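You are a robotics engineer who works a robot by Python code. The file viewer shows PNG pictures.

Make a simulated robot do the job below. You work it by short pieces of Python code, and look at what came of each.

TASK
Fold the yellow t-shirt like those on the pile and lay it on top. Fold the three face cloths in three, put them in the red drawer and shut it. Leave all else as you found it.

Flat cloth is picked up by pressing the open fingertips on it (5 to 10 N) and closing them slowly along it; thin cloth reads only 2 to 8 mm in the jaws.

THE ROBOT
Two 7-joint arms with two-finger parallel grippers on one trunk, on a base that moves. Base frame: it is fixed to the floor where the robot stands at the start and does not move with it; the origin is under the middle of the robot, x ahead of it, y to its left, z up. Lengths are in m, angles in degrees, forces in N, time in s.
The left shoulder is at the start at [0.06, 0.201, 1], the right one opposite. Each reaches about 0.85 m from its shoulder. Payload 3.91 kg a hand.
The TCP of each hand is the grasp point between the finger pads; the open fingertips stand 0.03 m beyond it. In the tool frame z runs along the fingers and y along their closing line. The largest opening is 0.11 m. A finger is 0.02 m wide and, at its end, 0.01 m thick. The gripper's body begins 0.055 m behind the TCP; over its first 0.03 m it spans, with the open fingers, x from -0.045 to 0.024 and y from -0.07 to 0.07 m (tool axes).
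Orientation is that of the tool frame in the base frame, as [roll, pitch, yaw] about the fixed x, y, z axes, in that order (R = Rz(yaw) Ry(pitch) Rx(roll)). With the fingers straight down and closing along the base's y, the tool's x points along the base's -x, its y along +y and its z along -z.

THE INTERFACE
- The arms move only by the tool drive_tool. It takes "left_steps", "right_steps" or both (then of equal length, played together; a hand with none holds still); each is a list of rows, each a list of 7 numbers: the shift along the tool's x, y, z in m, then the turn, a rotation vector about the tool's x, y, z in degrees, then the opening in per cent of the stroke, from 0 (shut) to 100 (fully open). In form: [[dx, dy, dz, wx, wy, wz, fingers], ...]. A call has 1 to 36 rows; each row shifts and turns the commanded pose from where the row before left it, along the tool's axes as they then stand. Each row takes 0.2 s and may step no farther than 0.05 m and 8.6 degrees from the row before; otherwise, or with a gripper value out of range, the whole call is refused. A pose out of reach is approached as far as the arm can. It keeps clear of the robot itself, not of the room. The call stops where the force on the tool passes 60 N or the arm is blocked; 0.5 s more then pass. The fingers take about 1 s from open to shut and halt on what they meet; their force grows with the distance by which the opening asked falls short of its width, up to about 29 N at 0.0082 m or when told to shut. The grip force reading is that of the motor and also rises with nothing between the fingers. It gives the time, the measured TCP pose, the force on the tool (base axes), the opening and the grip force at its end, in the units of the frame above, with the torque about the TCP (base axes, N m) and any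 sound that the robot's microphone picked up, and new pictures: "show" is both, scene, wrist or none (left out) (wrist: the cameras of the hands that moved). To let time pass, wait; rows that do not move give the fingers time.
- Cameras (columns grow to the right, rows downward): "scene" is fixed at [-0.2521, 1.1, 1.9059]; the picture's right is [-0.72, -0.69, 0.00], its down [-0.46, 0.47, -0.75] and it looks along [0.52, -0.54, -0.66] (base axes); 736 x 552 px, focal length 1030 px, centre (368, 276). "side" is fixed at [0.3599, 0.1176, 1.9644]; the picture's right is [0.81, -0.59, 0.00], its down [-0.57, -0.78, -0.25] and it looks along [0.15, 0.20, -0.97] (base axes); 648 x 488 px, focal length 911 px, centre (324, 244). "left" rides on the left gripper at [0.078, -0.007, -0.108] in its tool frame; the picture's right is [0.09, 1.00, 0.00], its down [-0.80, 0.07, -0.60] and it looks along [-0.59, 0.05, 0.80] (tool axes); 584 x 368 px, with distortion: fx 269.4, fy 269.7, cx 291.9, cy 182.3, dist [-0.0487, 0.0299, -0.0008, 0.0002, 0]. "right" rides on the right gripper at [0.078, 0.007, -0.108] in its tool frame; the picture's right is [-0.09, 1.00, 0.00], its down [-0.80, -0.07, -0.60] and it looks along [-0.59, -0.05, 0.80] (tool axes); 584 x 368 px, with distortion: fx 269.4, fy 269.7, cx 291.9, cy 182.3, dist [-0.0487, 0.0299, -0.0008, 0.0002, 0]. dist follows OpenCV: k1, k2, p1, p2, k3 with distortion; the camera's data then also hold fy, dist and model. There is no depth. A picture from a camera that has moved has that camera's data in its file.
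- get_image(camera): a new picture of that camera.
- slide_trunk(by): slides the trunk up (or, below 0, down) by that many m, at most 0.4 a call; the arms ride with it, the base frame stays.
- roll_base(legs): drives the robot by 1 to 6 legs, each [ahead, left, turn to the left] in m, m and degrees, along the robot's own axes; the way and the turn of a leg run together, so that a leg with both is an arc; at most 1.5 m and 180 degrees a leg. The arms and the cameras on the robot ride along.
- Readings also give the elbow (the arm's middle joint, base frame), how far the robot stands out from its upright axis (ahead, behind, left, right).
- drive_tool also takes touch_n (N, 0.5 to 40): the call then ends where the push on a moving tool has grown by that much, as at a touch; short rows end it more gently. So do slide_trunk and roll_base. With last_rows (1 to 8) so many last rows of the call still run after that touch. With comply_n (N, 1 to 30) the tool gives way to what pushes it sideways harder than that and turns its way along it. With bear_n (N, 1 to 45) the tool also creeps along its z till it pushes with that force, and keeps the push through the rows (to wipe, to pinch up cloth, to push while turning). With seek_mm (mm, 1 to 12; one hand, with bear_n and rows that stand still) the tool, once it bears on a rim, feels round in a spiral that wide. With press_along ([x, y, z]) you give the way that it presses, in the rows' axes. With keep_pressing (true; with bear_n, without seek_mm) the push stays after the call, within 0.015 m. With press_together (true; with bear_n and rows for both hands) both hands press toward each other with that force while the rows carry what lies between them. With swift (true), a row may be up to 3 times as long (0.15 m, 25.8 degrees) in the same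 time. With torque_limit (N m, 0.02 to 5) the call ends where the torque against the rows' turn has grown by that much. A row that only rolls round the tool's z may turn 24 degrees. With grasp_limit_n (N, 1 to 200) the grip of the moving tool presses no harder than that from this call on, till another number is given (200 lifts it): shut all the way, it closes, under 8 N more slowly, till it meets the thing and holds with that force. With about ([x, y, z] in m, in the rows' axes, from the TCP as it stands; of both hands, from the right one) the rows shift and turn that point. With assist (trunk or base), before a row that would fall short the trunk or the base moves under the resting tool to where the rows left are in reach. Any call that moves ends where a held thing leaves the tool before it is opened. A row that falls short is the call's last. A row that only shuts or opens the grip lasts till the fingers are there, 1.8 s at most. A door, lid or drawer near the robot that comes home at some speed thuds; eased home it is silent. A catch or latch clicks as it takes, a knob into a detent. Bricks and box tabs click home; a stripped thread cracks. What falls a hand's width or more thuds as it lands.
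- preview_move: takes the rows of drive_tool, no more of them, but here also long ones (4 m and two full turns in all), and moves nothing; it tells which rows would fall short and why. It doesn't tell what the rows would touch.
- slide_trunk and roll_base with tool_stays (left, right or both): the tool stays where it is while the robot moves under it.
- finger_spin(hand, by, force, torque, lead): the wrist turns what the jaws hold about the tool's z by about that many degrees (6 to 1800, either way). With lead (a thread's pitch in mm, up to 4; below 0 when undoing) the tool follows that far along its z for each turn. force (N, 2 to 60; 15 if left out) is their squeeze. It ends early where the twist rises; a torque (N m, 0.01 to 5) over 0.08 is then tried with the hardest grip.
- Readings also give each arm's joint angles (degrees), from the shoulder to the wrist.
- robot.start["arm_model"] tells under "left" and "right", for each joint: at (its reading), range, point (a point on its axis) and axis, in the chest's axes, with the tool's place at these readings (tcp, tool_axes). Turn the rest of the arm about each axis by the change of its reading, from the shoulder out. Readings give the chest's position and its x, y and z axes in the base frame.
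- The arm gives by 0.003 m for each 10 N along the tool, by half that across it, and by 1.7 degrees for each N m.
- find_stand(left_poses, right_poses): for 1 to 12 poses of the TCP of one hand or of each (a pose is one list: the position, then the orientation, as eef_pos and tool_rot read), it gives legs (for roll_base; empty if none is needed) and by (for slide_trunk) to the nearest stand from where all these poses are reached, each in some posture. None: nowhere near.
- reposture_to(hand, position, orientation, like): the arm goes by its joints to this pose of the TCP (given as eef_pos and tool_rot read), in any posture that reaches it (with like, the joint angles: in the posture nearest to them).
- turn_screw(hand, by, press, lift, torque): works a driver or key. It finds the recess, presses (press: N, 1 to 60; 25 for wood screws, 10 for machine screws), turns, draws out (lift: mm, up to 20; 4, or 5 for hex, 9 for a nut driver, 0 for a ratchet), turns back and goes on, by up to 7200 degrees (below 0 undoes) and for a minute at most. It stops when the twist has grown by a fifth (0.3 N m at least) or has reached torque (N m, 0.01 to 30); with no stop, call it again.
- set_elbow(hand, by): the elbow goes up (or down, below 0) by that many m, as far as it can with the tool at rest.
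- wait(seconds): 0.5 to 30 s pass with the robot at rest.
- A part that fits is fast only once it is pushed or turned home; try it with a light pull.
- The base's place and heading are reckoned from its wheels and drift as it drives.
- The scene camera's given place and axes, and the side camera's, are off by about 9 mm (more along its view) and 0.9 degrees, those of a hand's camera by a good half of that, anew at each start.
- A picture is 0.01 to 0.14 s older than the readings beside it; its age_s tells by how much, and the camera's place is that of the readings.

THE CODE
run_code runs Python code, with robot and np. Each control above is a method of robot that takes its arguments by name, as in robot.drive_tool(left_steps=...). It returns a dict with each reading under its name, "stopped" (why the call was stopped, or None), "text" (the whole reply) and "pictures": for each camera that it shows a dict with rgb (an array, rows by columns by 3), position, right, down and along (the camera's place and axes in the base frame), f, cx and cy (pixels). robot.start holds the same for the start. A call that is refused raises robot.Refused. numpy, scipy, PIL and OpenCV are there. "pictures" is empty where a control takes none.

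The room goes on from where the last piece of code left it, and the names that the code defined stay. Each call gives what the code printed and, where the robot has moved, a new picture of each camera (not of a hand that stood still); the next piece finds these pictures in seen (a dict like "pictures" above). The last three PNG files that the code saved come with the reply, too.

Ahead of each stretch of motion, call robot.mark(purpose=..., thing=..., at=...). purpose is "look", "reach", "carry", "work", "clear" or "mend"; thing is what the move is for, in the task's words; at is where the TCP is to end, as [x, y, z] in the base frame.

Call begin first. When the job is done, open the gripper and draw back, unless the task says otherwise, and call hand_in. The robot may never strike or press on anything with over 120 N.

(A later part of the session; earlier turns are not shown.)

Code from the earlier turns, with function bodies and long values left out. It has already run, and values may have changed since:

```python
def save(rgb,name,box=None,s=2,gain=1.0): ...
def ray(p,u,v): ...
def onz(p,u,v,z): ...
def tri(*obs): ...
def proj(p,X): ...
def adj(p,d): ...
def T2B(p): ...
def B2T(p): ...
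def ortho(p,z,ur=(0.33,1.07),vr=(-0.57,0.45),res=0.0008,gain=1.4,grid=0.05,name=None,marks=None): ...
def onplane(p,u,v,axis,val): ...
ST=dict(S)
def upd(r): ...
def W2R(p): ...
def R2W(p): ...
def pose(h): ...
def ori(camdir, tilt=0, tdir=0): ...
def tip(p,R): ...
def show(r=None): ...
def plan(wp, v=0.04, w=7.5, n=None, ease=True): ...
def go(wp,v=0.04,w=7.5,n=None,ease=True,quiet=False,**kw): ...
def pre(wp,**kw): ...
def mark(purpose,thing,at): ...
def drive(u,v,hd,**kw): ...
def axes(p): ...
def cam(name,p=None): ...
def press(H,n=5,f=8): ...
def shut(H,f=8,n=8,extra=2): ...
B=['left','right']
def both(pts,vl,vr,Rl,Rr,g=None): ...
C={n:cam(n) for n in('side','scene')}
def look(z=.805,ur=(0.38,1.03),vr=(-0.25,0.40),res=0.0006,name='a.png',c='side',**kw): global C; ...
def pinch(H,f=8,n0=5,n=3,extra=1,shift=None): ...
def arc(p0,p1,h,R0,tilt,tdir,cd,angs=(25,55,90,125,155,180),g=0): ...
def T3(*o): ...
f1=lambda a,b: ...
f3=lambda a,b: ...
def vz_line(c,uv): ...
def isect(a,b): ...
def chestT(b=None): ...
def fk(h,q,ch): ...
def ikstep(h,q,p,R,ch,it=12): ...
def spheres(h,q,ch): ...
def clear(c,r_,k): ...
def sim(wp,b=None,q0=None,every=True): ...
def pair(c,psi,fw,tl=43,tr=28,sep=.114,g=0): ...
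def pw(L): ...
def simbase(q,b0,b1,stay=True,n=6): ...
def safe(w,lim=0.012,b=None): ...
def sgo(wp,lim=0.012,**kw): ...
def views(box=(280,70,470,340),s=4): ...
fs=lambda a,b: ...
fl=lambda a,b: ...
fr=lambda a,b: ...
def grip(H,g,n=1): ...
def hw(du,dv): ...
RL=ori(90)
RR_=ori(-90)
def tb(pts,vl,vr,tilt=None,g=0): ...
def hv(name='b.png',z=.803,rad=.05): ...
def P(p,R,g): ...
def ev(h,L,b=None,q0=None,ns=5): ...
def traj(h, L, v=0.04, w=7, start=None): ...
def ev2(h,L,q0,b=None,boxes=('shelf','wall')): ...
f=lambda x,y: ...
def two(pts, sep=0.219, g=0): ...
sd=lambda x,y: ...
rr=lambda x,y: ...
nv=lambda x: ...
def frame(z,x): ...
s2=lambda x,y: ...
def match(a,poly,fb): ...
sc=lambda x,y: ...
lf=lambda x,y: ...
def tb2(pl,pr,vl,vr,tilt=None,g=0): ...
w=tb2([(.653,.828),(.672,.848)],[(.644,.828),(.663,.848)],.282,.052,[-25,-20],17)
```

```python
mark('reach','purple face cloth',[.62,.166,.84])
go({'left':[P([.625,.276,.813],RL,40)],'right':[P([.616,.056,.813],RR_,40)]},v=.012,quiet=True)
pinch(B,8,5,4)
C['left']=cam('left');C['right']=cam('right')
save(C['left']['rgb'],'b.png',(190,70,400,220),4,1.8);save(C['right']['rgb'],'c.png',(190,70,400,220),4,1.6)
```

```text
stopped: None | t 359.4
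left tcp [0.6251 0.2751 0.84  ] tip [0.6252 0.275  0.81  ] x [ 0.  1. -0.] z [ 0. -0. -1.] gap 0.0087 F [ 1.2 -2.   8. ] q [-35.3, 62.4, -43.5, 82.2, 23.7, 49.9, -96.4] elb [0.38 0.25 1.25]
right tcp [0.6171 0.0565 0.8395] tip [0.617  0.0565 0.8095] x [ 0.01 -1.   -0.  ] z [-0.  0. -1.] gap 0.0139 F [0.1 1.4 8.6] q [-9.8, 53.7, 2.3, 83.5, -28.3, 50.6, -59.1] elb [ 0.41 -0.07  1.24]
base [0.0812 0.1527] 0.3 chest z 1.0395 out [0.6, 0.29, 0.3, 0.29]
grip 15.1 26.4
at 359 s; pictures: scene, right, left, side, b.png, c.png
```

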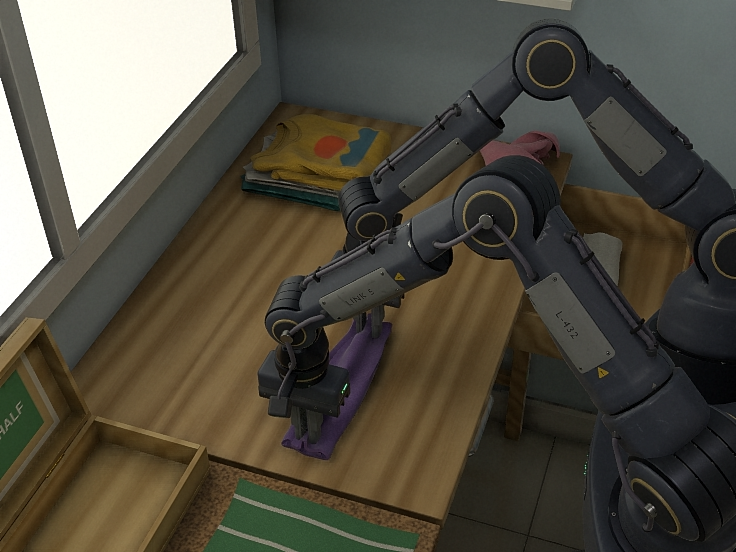

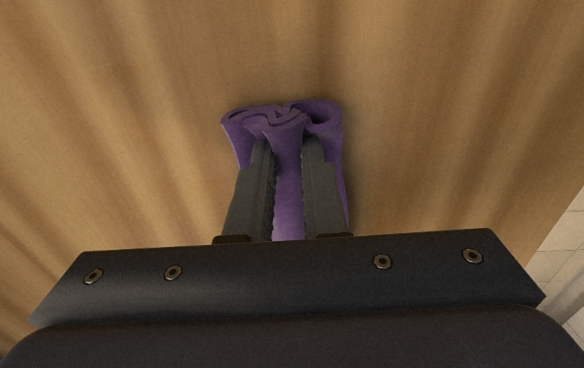

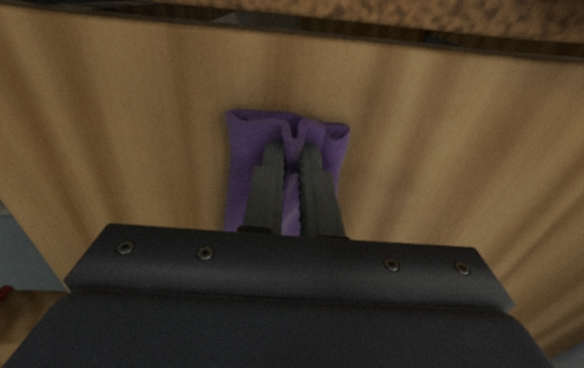

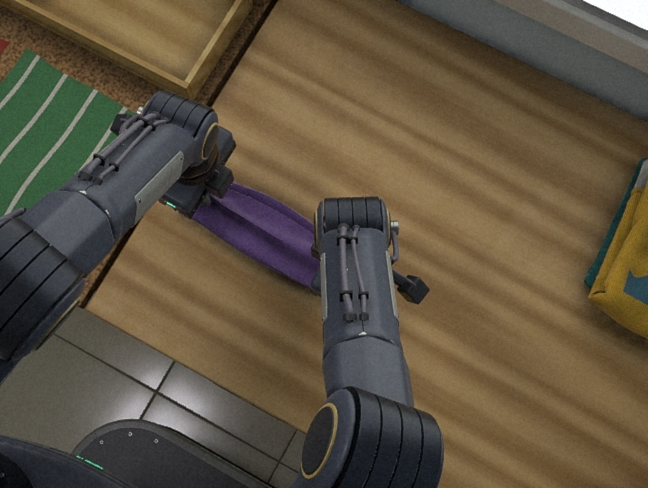

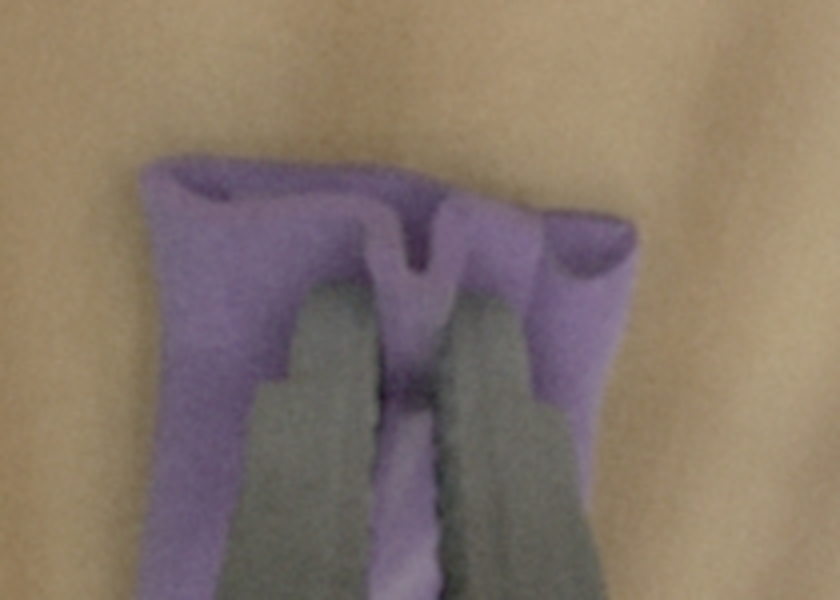

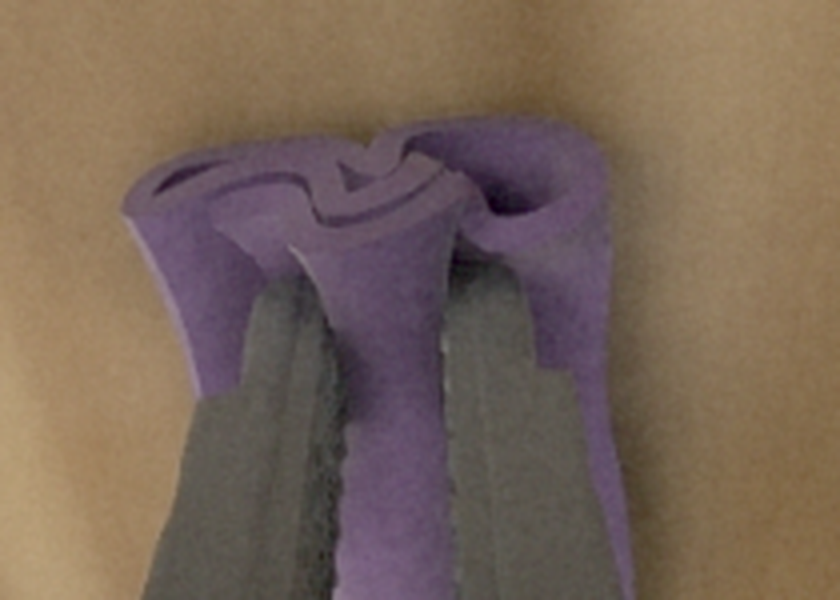

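```python
r=robot.get_image(camera='left');print([k for k in r.keys()])
C['left']=cam('left');C['scene']=cam('scene')
def avg(name,n=4):
    c=cam(name);c=dict(c);c['rgb']=np.mean([c['rgb'].astype(float)]+[cam(name)['rgb'].astype(float) for _ in range(n-1)],axis=0).astype(np.uint8);return c
save(avg('left')['rgb'],'b.png',(215,95,365,185),7,2.2);save(avg('scene')['rgb'],'a.png',(270,405,350,470),13,2.6)
print(r.get('text','')[:600])
```

```text
['stopped', 'text', 'taken', 'pictures']
taken
at 359 s; pictures: b.png, a.png
```

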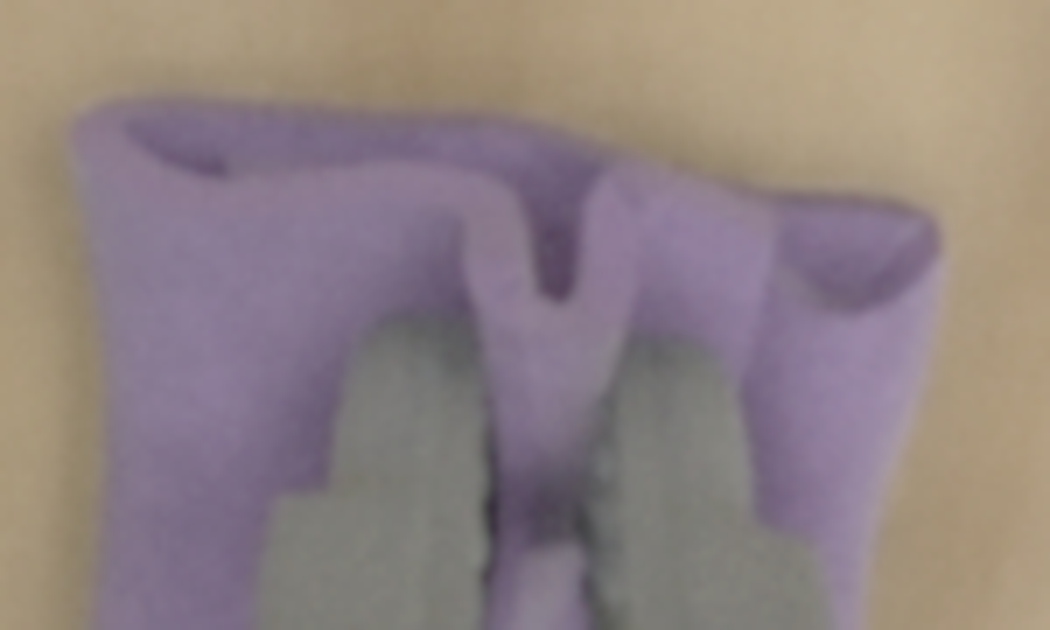

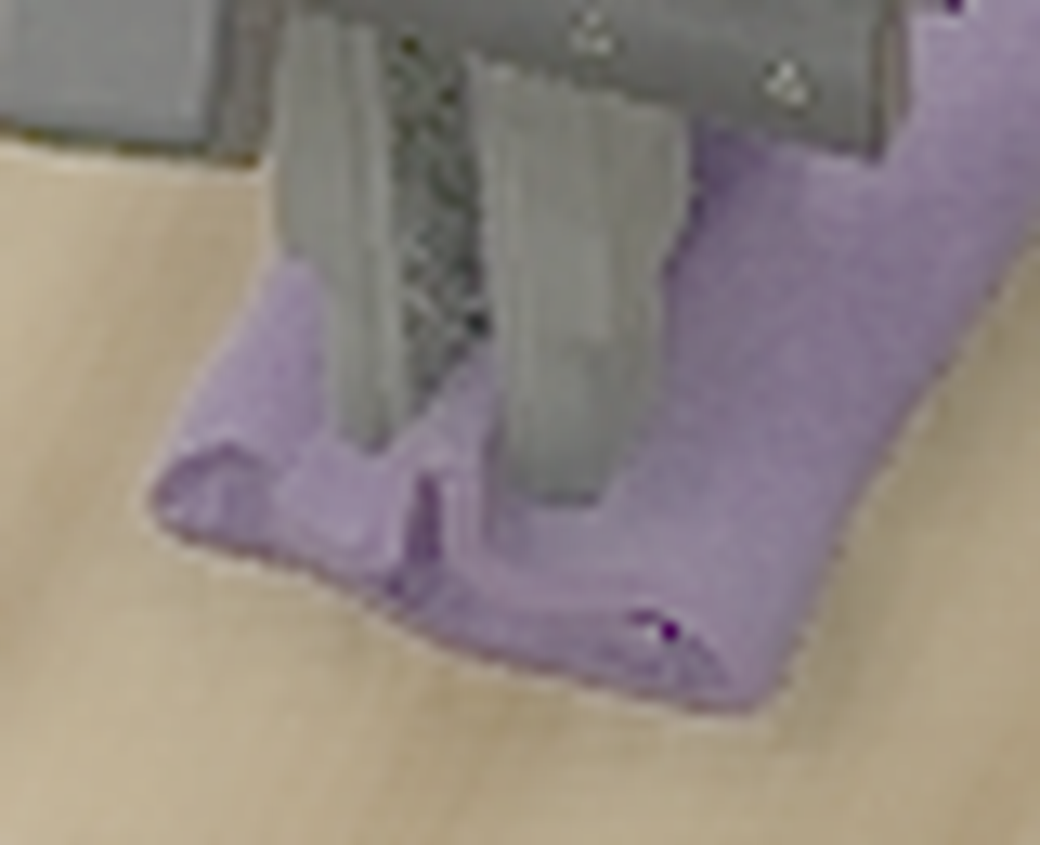

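```python
w=two([(.615,.16,.86),(.52,.06,.89),(.41,-.08,.89),(.345,-.22,.865),(.333,-.272,.80),(.333,-.273,.725)],sep=.217)
sim(w)
mark('carry','purple face cloth',[.333,-.273,.755])
sgo({h:w[h][:1] for h in B},v=.015)
save(avg('left')['rgb'],'b.png',(215,75,365,185),6,2.2);save(avg('scene')['rgb'],'a.png',(250,300,420,470),6,2.6)
```

```text
0 err 0.000 {} ('l', [-40, 57, -46, 83, 22, 55, -94], [0.36, 0.25, 1.27]) ('r', [-11, 48, 3, 83, -27, 56, -60], [0.39, -0.08, 1.27])
1 err 0.000 {} ('l', [-61, 53, -47, 97, 22, 53, -81], [0.27, 0.21, 1.31]) ('r', [-2, 27, 2, 107, -28, 51, -67], [0.3, -0.14, 1.32])
2 err 0.000 {} ('l', [-81, 58, -43, 96, 28, 55, -61], [0.19, 0.15, 1.3]) ('r', [17, 9, -5, 122, -26, 44, -93], [0.19, -0.18, 1.35])
3 err 0.000 {'shelf': (0.056, 'r', 17), 'arms': (0.034, 13, 1)} ('l', [-88, 73, -38, 75, 33, 62, -44], [0.15, 0.09, 1.24]) ('r', [39, 11, -13, 114, -15, 40, -131], [0.19, -0.2, 1.34])
4 err 0.000 {'wall': (0.033, 'r', 25), 'drawer': (0.046, 'r', 27), 'arms': (-0.003, 12, 0)} ('l', [-86, 85, -35, 63, 35, 62, -38], [0.16, 0.05, 1.18]) ('r', [49, 23, -13, 107, -9, 33, -143], [0.23, -0.25, 1.3])
5 err 0.000 {'wall': (0.032, 'r', 25), 'table': (0.023, 'l', 21), 'drawer': (-0.014, 'l', 27), 'arms': (-0.005, 11, 0)} ('l', [-85, 93, -33, 61, 37, 55, -39], [0.17, 0.04, 1.14]) ('r', [52, 35, -12, 106, -8, 23, -144], [0.26, -0.28, 1.25])
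model clearance >0.07
stopped: None | t 360.9
left tcp [0.6149 0.2693 0.8868] tip [0.6149 0.2693 0.8568] x [0. 1. 0.] z [ 0.  0. -1.] gap 0.0085 F [ 0.1 -1.2  0.3] q [-39.5, 57.0, -45.3, 83.8, 20.8, 54.4, -93.8] elb [0.36 0.25 1.27]
right tcp [0.6145 0.0508 0.887 ] tip [0.6144 0.0509 0.857 ] x [-0. -1. -0.] z [-0.  0. -1.] gap 0.0136 F [-0.1  0.9  0. ] q [-10.5, 48.0, 3.5, 83.9, -26.9, 56.0, -59.9] elb [ 0.39 -0.08  1.27]
base [0.0812 0.1527] 0.3 chest z 1.0394 out [0.59, 0.29, 0.3, 0.3]
at 361 s; pictures: scene, right, left, side, b.png, a.png
```

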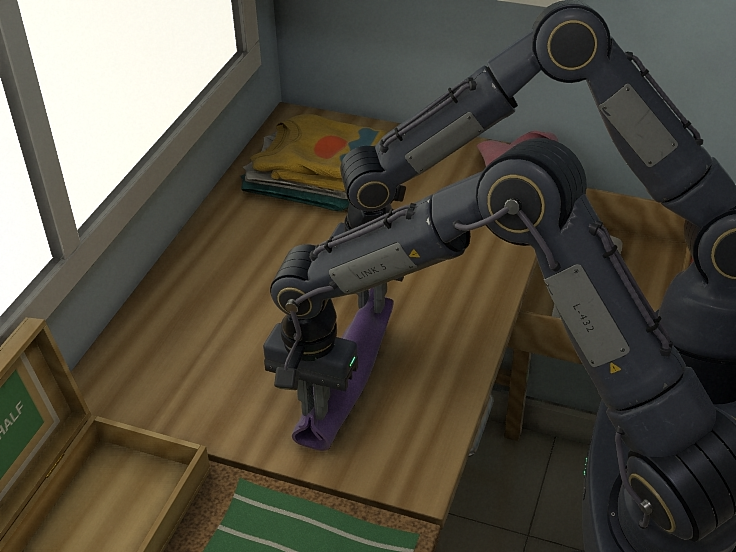

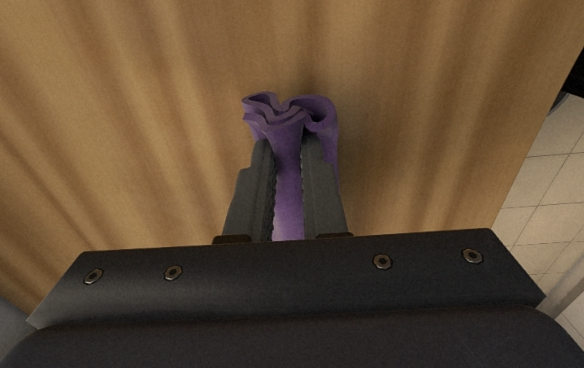

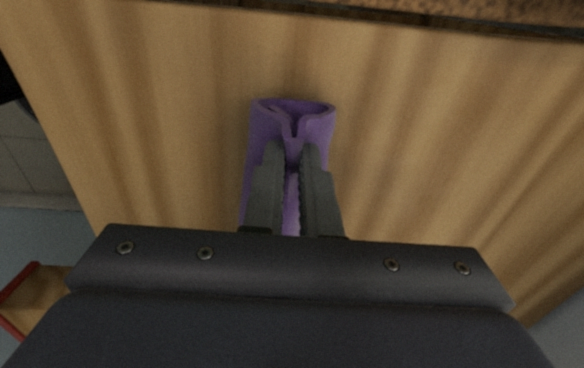

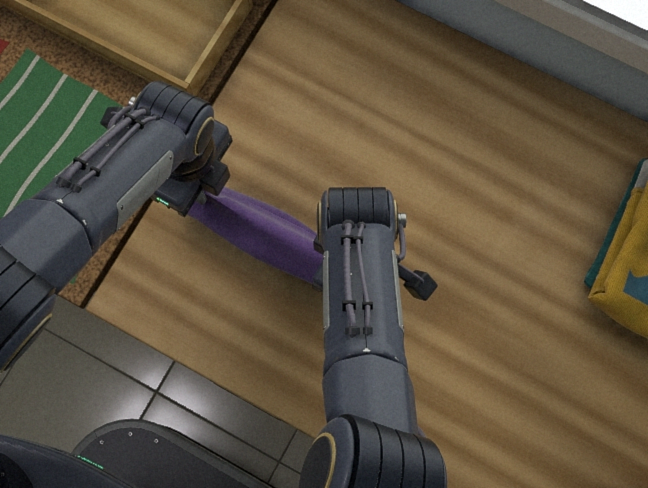

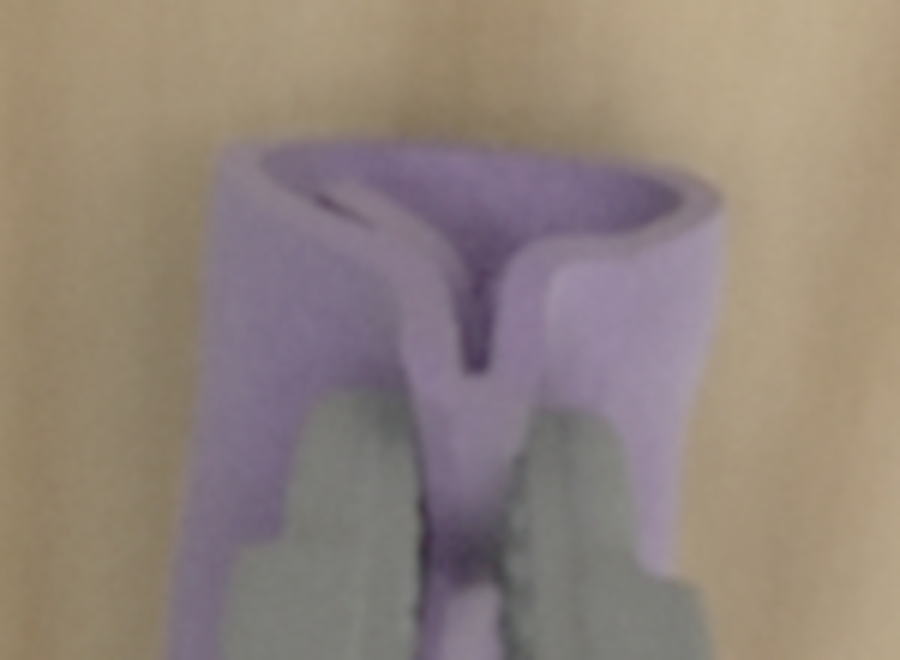

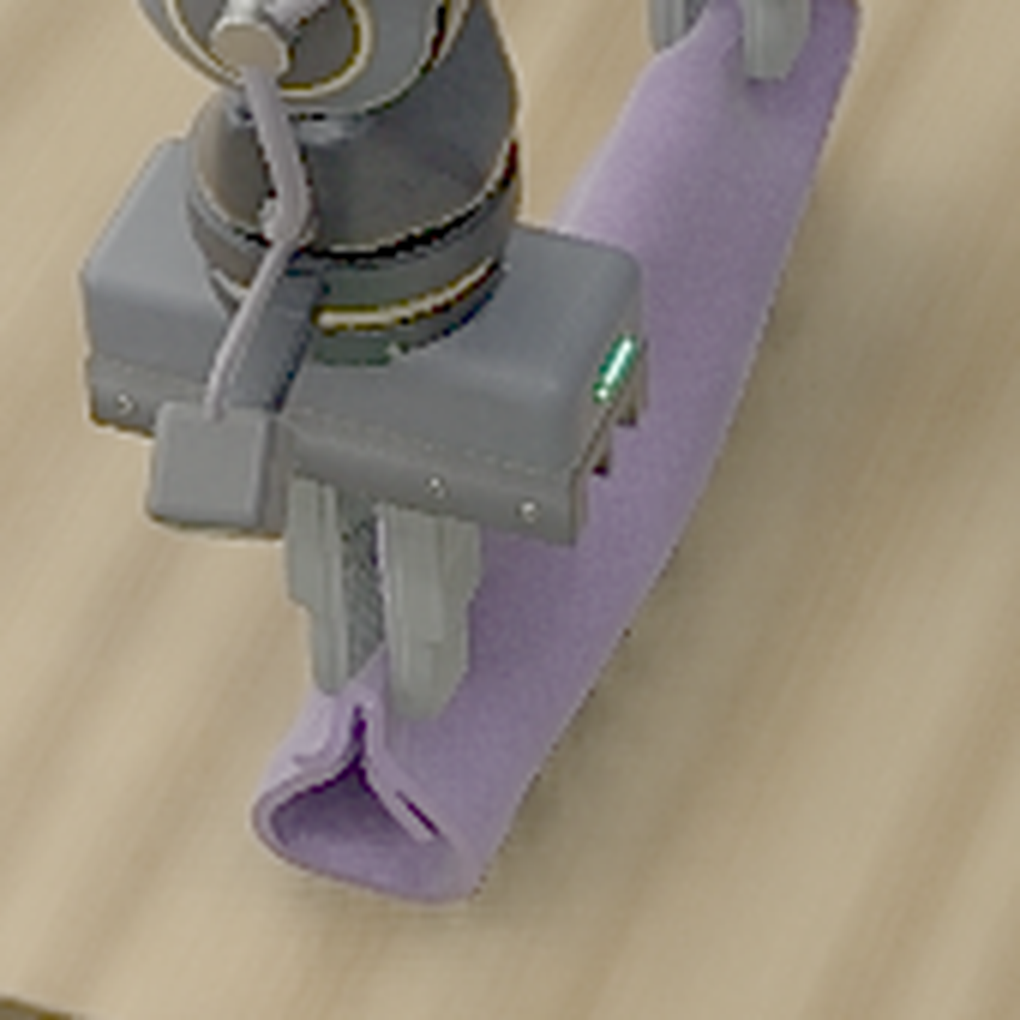

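```python
w=two([(.52,.06,.89),(.41,-.08,.895),(.345,-.22,.87),(.333,-.272,.81),(.333,-.273,.725)],sep=.217)
r=pre(w,v=.025);print([k for k in r])
for b in([.081,.153,-20,1.039],[.081,.153,-35,1.039]):
    print(b);q=simbase({h:np.array(ST[h+'_joint angles'],float) for h in B},[.081,.153,0,1.039],b,stay=False,n=1)
    sim(two([(.42,-.1,.895),(.30,-.24,.87),(.235,-.272,.81),(.235,-.273,.71)],sep=.217),b)
```

```text
28 rows
every row is in reach
['stopped', 'text', 'every row is in reach', 'pictures']
[0.081, 0.153, -20, 1.039]
[  0.081   0.153 -20.      1.039] shelf 0.113 [-40.  57. -45.  84.  21.  54. -94.] [-10.  48.   4.  84. -27.  56. -60.]
0 err 0.000 {'shelf': (0.059, 'r', 17)} ('l', [-75, 52, -52, 107, 28, 51, -58], [0.21, 0.14, 1.32]) ('r', [4, 27, 7, 106, -30, 53, -88], [0.17, -0.22, 1.32])
1 err 0.000 {'shelf': (0.045, 'r', 17), 'wall': (0.065, 'r', 25)} ('l', [-86, 67, -44, 89, 35, 58, -37], [0.14, 0.08, 1.27]) ('r', [28, 19, 2, 109, -26, 46, -119], [0.1, -0.24, 1.32])
2 err 0.000 {'wall': (0.033, 'r', 25), 'drawer': (0.056, 'r', 27), 'arms': (0.019, 13, 0)} ('l', [-90, 76, -39, 84, 40, 54, -30], [0.11, 0.06, 1.23]) ('r', [39, 23, -1, 113, -27, 34, -130], [0.1, -0.27, 1.3])
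3 err 0.000 {'wall': (0.032, 'r', 25), 'drawer': (-0.016, 'l', 26), 'arms': (0.01, 12, 0)} ('l', [-87, 87, -33, 81, 44, 44, -32], [0.12, 0.02, 1.17]) ('r', [40, 39, -7, 110, -32, 20, -125], [0.15, -0.32, 1.24])
[0.081, 0.153, -35, 1.039]
[  0.081   0.153 -35.      1.039] shelf 0.053 [-40.  57. -45.  84.  21.  54. -94.] [-10.  48.   4.  84. -27.  56. -60.]
0 err 0.000 {'shelf': (0.055, 'r', 15)} ('l', [-73, 45, -61, 118, 27, 47, -57], [0.23, 0.13, 1.34]) ('r', [-8, 40, 12, 94, -32, 58, -87], [0.15, -0.22, 1.29])
1 err 0.000 {'shelf': (0.045, 'r', 17), 'wall': (0.065, 'r', 25)} ('l', [-82, 63, -50, 99, 37, 54, -36], [0.15, 0.07, 1.29]) ('r', [15, 31, 9, 100, -32, 52, -111], [0.07, -0.26, 1.3])
2 err 0.000 {'wall': (0.033, 'r', 25), 'drawer': (0.056, 'l', 27)} ('l', [-85, 73, -43, 94, 43, 50, -30], [0.12, 0.05, 1.24]) ('r', [25, 33, 6, 105, -35, 41, -118], [0.05, -0.28, 1.28])
3 err 0.000 {'wall': (0.032, 'r', 25), 'drawer': (-0.016, 'l', 26), 'arms': (0.048, 11, 0)} ('l', [-79, 84, -36, 91, 49, 39, -33], [0.13, 0.0, 1.19]) ('r', [25, 47, 0, 102, -41, 29, -113], [0.1, -0.32, 1.22])
at 361 s; pictures: scene, side
```

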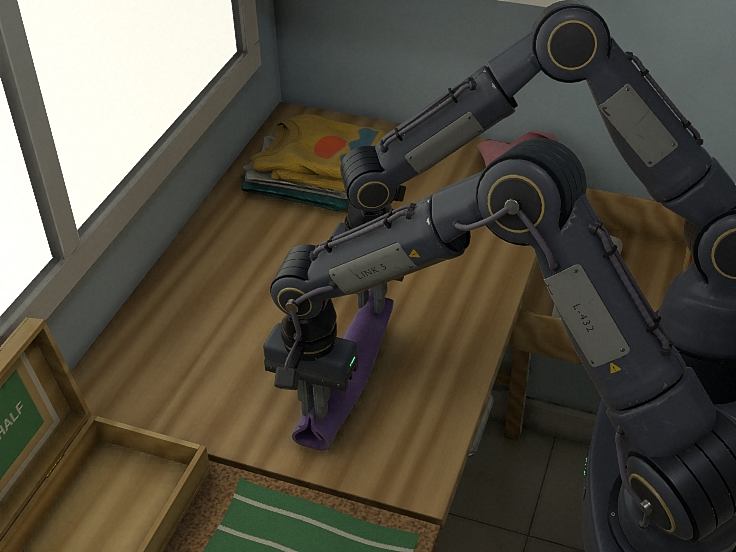

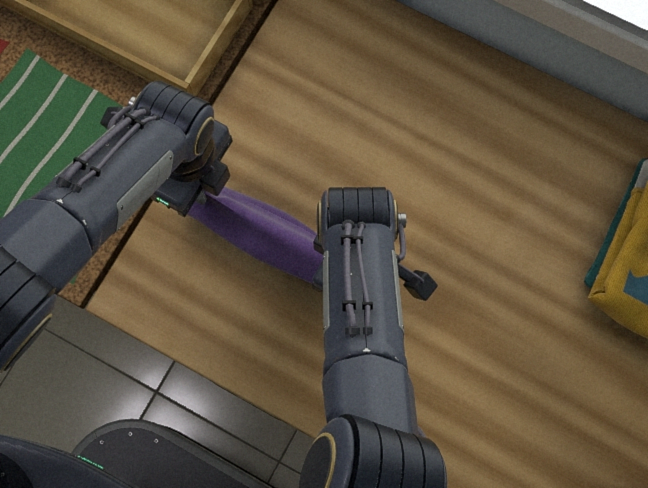

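```python
w=two([(.52,.06,.89),(.41,-.08,.895),(.347,-.22,.87),(.334,-.273,.80)],sep=.217)
go(w,v=.024)
print(sim(two([(.334,-.273,.725)],sep=.217)))
C['scene']=cam('scene');save(C['scene']['rgb'],'a.png',(480,0,736,420),2.5,2.0)
hv(z=.715,rad=.11)
```

```text
stopped: None | t 367.3
left tcp [ 0.3351 -0.1646  0.8296] tip [ 0.335  -0.1645  0.7996] x [0. 1. 0.] z [-0.  0. -1.] gap 0.0085 F [ 0.3 -0.3  0. ] q [-85.7, 84.5, -34.1, 62.4, 33.4, 61.7, -37.8] elb [0.17 0.05 1.18]
right tcp [ 0.3337 -0.3816  0.8322] tip [ 0.3335 -0.3817  0.8022] x [-0.   -1.    0.01] z [-0.01 -0.01 -1.  ] gap 0.0136 F [-0.1  0.4 -0.3] q [46.9, 22.5, -14.6, 107.5, -8.9, 33.2, -142.4] elb [ 0.23 -0.24  1.3 ]
base [0.0812 0.1527] 0.3 chest z 1.0381 out [0.31, 0.29, 0.29, 0.64]
0 err 0.000 {'wall': (0.031, 'r', 25), 'table': (0.022, 'l', 21), 'drawer': (-0.014, 'l', 27), 'arms': (-0.003, 11, 0)} ('l', [-84, 92, -32, 61, 35, 55, -39], [0.18, 0.03, 1.14]) ('r', [51, 35, -13, 106, -7, 23, -144], [0.26, -0.28, 1.25])
{'left': array([-84.0935,  92.2406, -31.8227,  61.0789,  35.4804,  54.6043, -38.6098]), 'right': array([  50.8671,   34.5207,  -12.7554,  105.7822,   -6.9609,   22.8229, -144.0638])}
at 367 s; pictures: scene, right, left, side, a.png, b.png
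```

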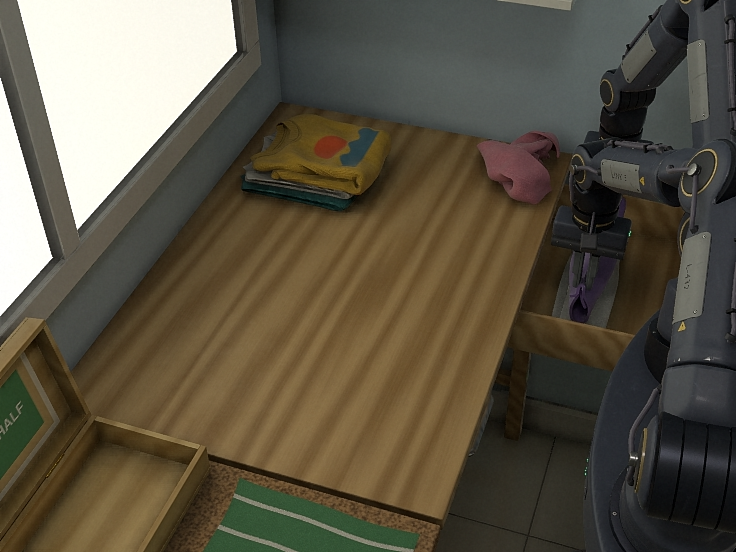

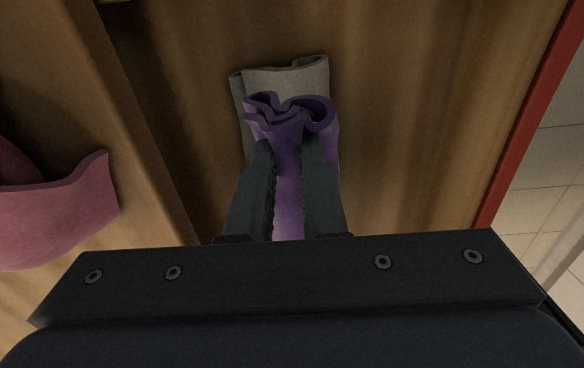

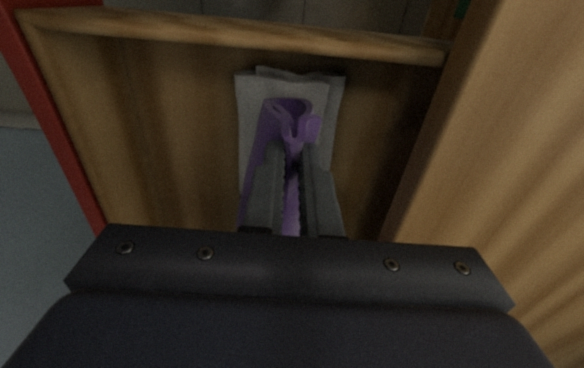

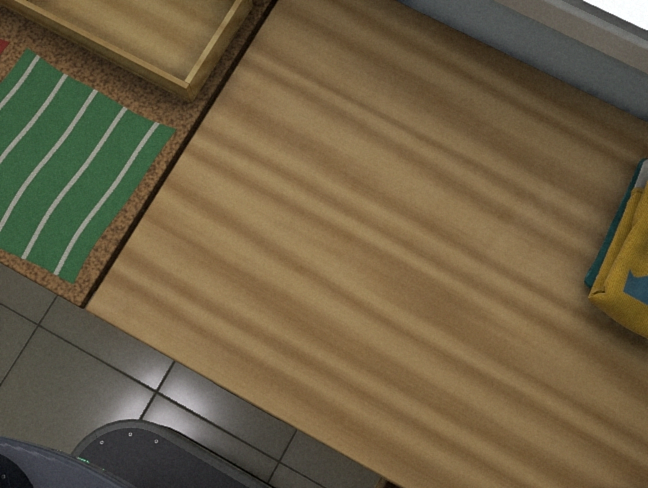

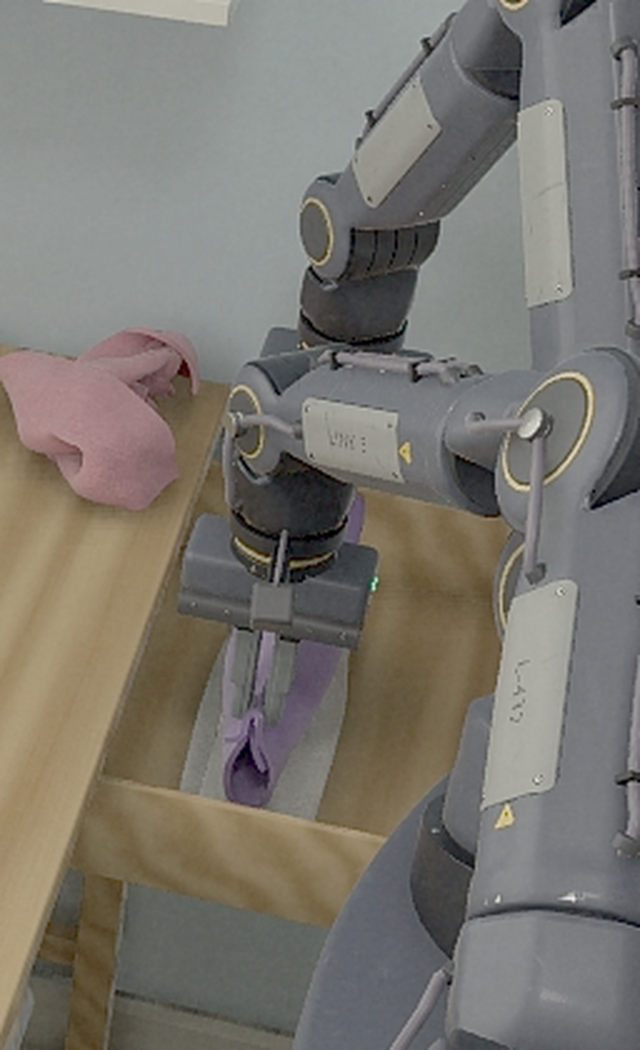

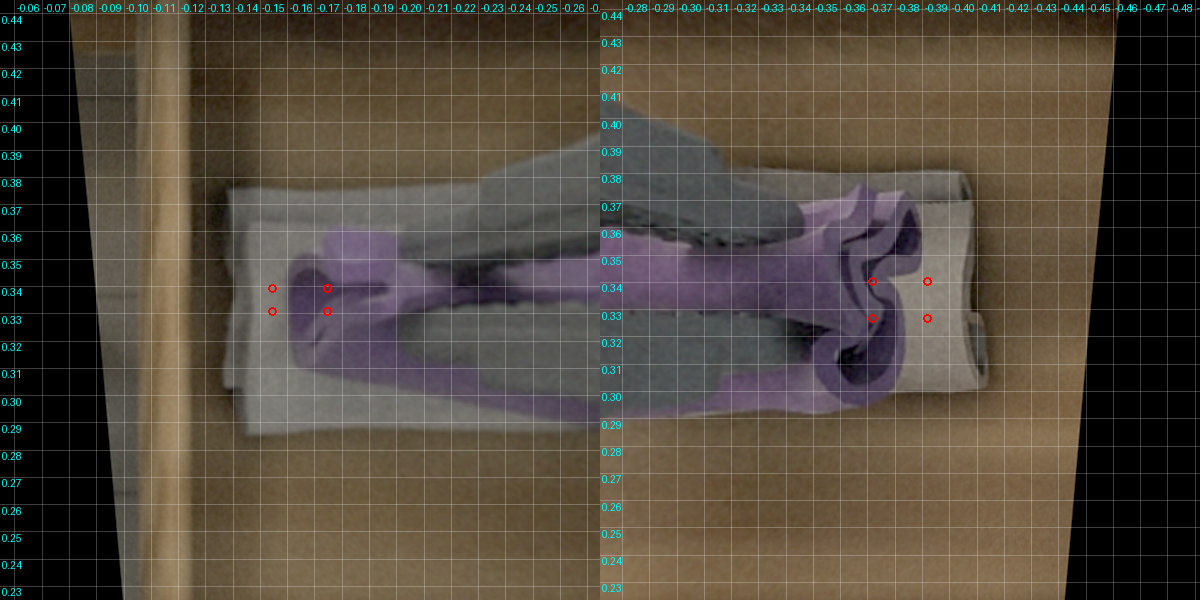

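```python
go(two([(.333,-.273,.738)],sep=.218),v=.012,quiet=True)
r=go(two([(.333,-.273,.712)],sep=.22),v=.005,ease=False,touch_n=2.5)
save(avg('left')['rgb'],'b.png',(190,70,400,220),4,2.6);save(avg('right')['rgb'],'c.png',(190,70,400,220),4,2.2)
```

```text
stopped: stopped in row 6 (right hand): the force on the tool changed by as much as was asked; the commanded pose now lies on the row's line, as far along as the tool got | t 371.0
left tcp [ 0.3328 -0.1632  0.7501] tip [ 0.3328 -0.1633  0.7201] x [ 0.  1. -0.] z [-0. -0. -1.] gap 0.0084 F [ 0.8 -0.9  0.9] q [-79.6, 90.3, -22.3, 61.4, 22.8, 51.1, -32.4] elb [0.2  0.05 1.15]
right tcp [ 0.3329 -0.3822  0.7498] tip [ 0.333  -0.3821  0.7198] x [ 0.01 -1.   -0.  ] z [ 0.  0. -1.] gap 0.0136 F [0.2 0.4 2.4] q [52.3, 35.3, -11.8, 105.5, -7.0, 22.2, -145.0] elb [ 0.26 -0.28  1.25]
base [0.0812 0.1527] 0.3 chest z 1.0385 out [0.31, 0.29, 0.29, 0.64]
at 371 s; pictures: scene, right, left, side, b.png, c.png
```

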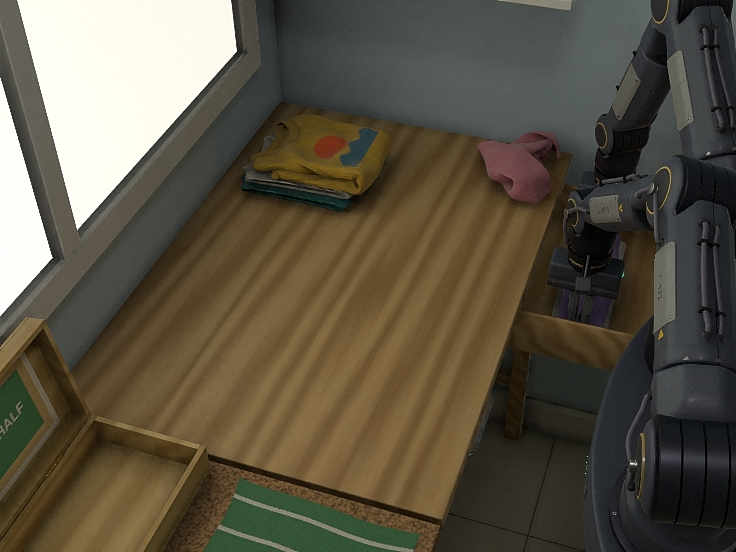

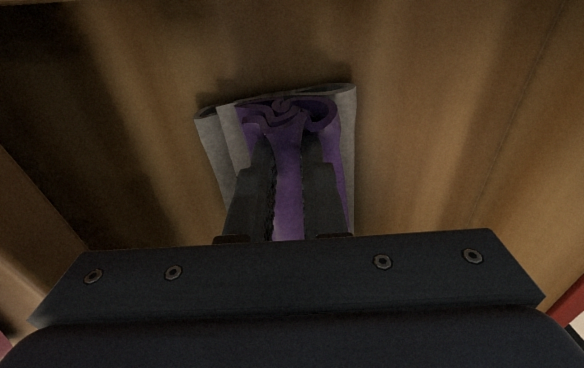

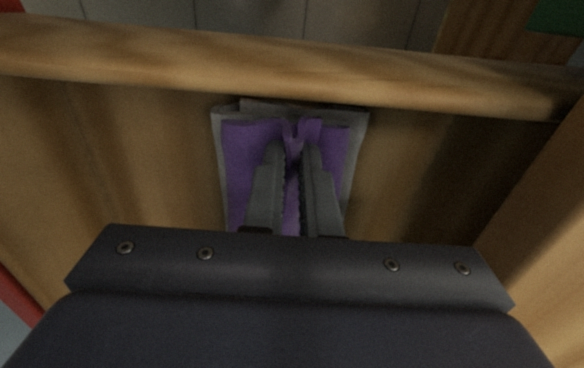

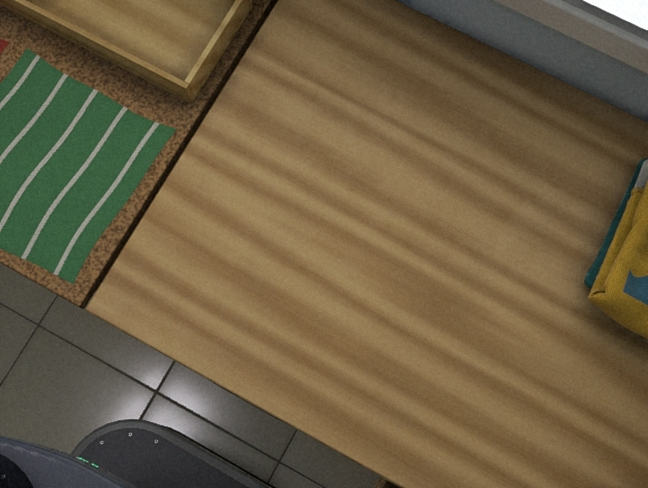

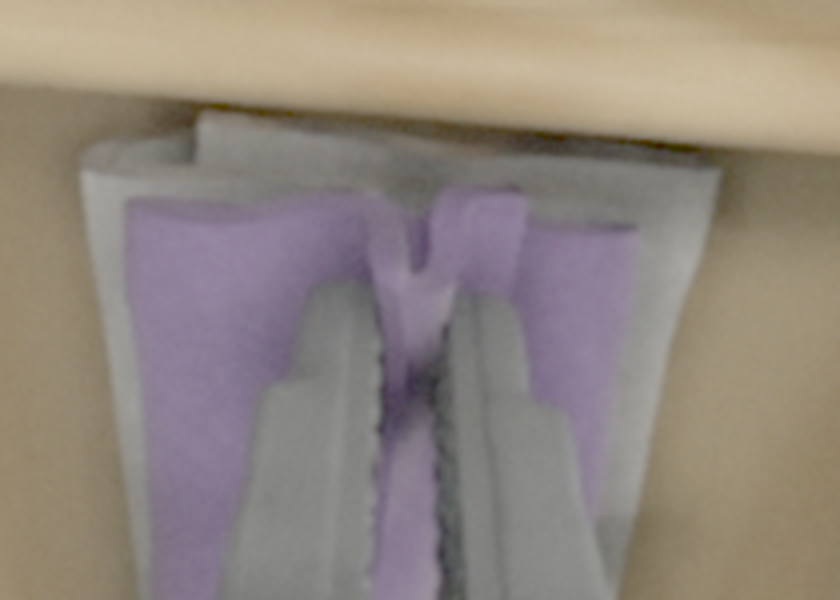

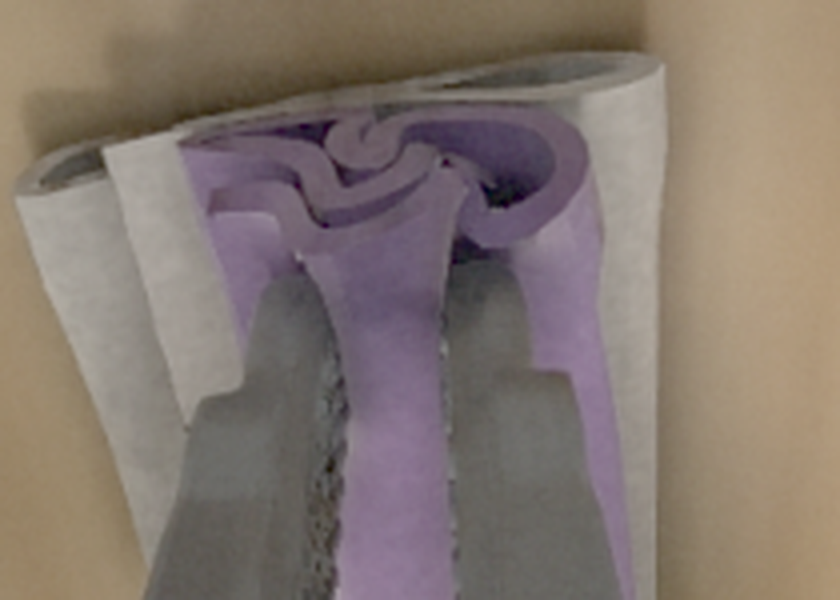

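```python
mark('clear','purple face cloth',[.333,-.273,.83])
go(two([(.333,-.273,.7195)],sep=.22,g=40),n=4,ease=False,quiet=True)
grip(B,40)
go(two([(.333,-.273,.80)],sep=.22,g=40),v=.025)
save(avg('right')['rgb'],'c.png',(190,30,400,220),4,2.2)
hv(z=.725,rad=.11)
C['scene']=cam('scene');save(C['scene']['rgb'],'a.png',(530,200,660,350),6,2.0)
```

```text
gaps 0.0444 0.0437 grip 0.0 0.0 None
stopped: None | t 374.4
left tcp [ 0.3327 -0.1629  0.8296] tip [ 0.3327 -0.1628  0.7996] x [0. 1. 0.] z [ 0.  0. -1.] gap 0.0444 F [ 0.4 -0.4  0. ] q [-80.8, 81.3, -23.1, 63.3, 20.2, 58.2, -31.3] elb [0.19 0.07 1.2 ]
right tcp [ 0.3334 -0.3824  0.8298] tip [ 0.3333 -0.3826  0.7998] x [ 0.   -1.    0.01] z [-0.   -0.01 -1.  ] gap 0.0437 F [-0.3 -0.1  0.1] q [48.3, 22.9, -13.1, 107.4, -9.7, 32.9, -142.0] elb [ 0.23 -0.24  1.3 ]
base [0.0812 0.1527] 0.3 chest z 1.0386 out [0.31, 0.29, 0.29, 0.64]
at 374 s; pictures: scene, right, left, side, c.png, b.png, a.png
```

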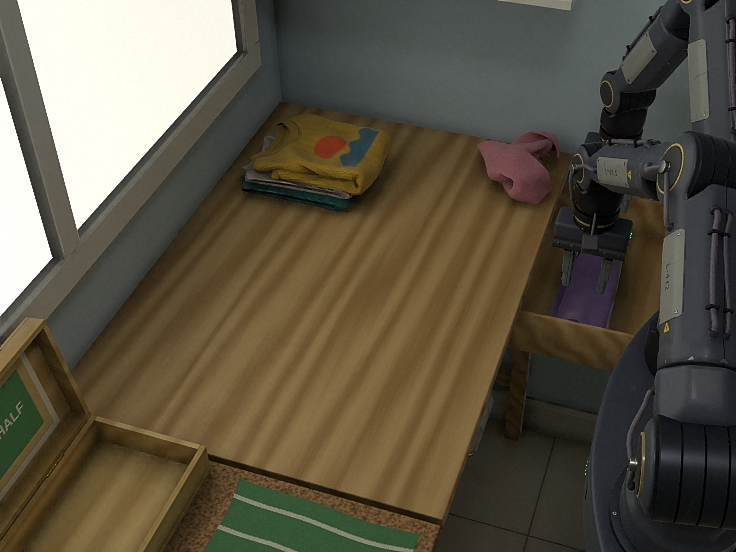

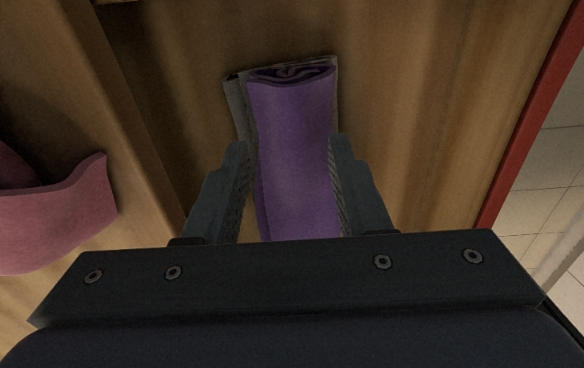

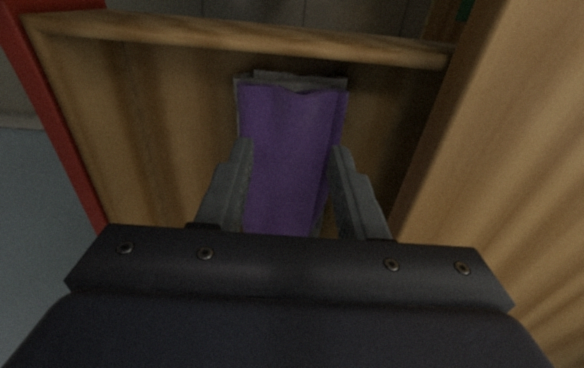

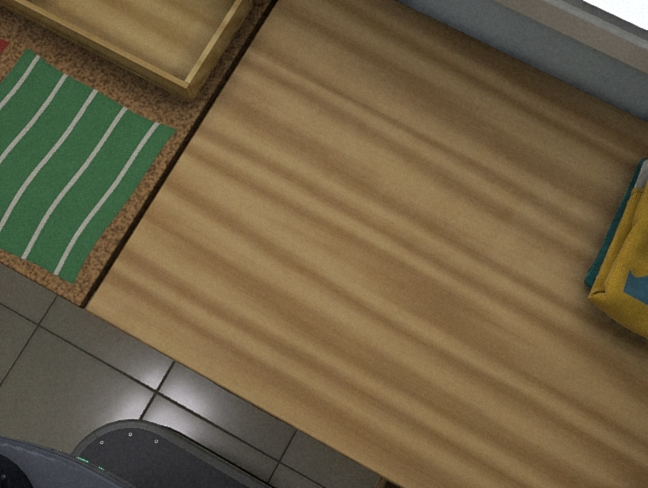

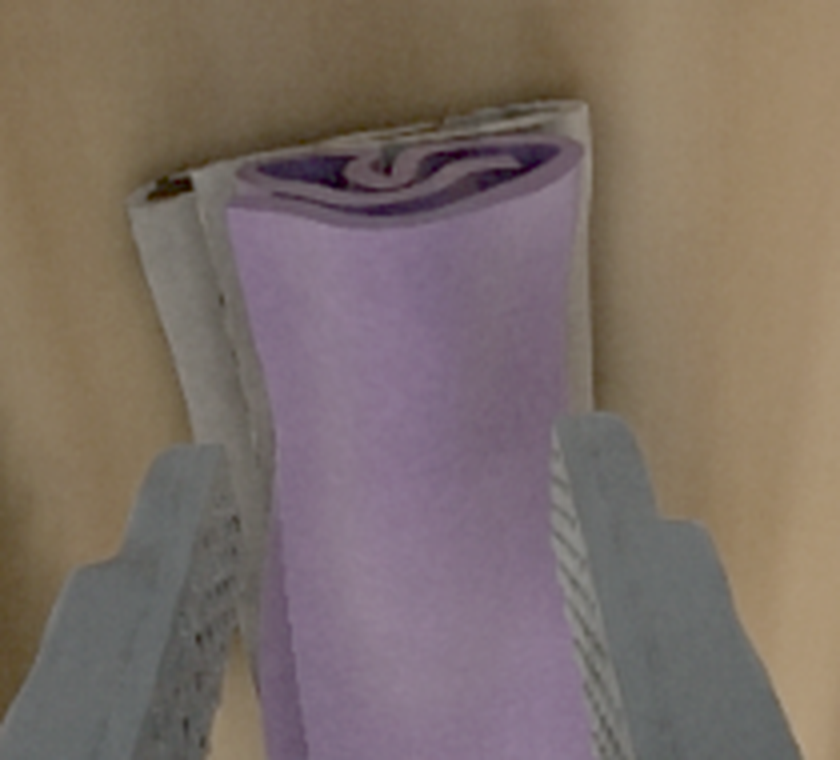

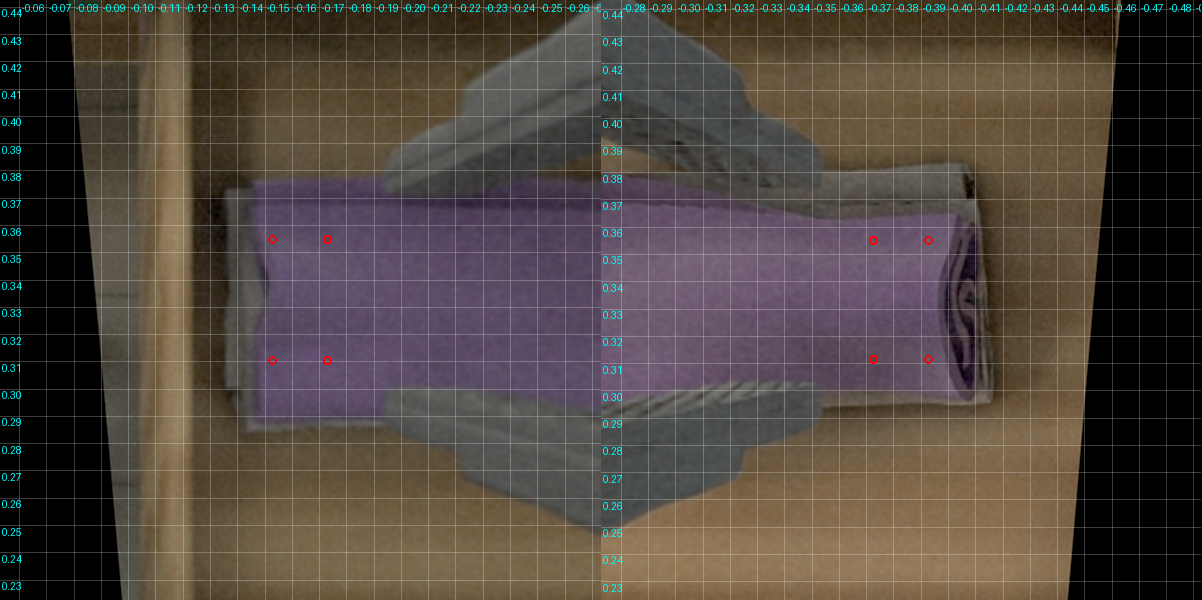

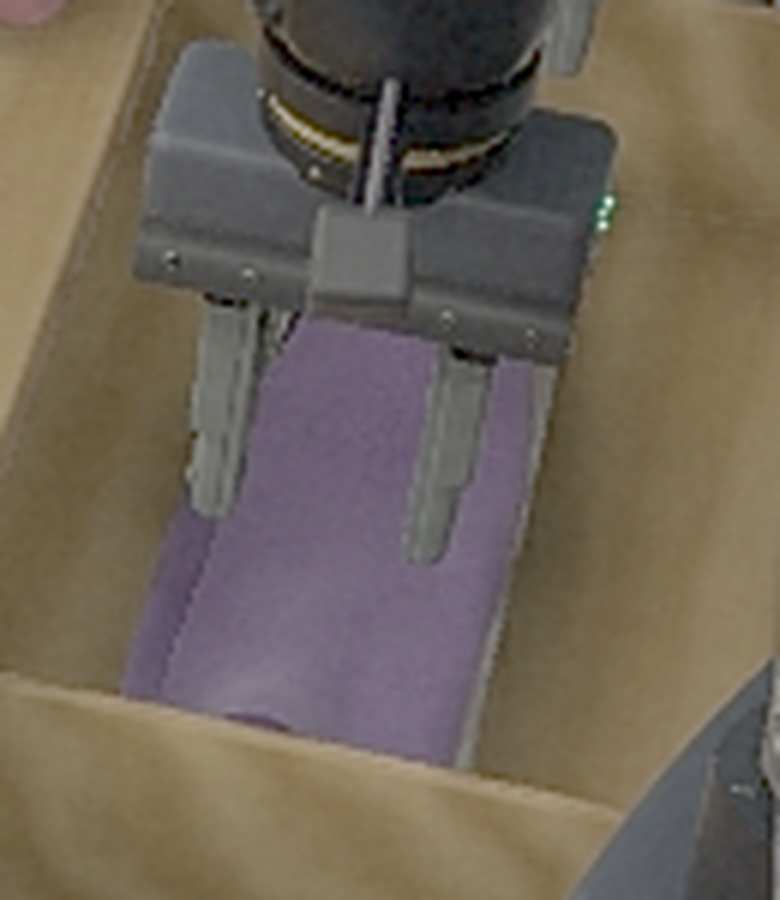

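```python
C['scene']=avg('scene',6);C['right']=avg('right',4)
save(C['scene']['rgb'],'a.png',(465,120,575,215),10,2.2)
save(C['right']['rgb'],'c.png',(0,100,200,300),5,2.6)
cs=C['scene'];sc=lambda x,y:(cs,425+x/7,115+y/7)
for q in[(363,215),(930,298),(885,525),(770,620),(450,440),(590,545)]:
    print(q,[onplane(*sc(*q),2,z).round(3) for z in(.803,.83)])
```

```text
(363, 215) [array([ 0.596, -0.491,  0.803]), array([ 0.587, -0.452,  0.83 ])]
(930, 298) [array([ 0.443, -0.5  ,  0.803]), array([ 0.438, -0.461,  0.83 ])]
(885, 525) [array([ 0.434, -0.397,  0.803]), array([ 0.429, -0.36 ,  0.83 ])]
(770, 620) [array([ 0.453, -0.349,  0.803]), array([ 0.447, -0.313,  0.83 ])]
(450, 440) [array([ 0.548, -0.398,  0.803]), array([ 0.54 , -0.361,  0.83 ])]
(590, 545) [array([ 0.503, -0.365,  0.803]), array([ 0.496, -0.329,  0.83 ])]
at 374 s; pictures: a.png, c.png
```

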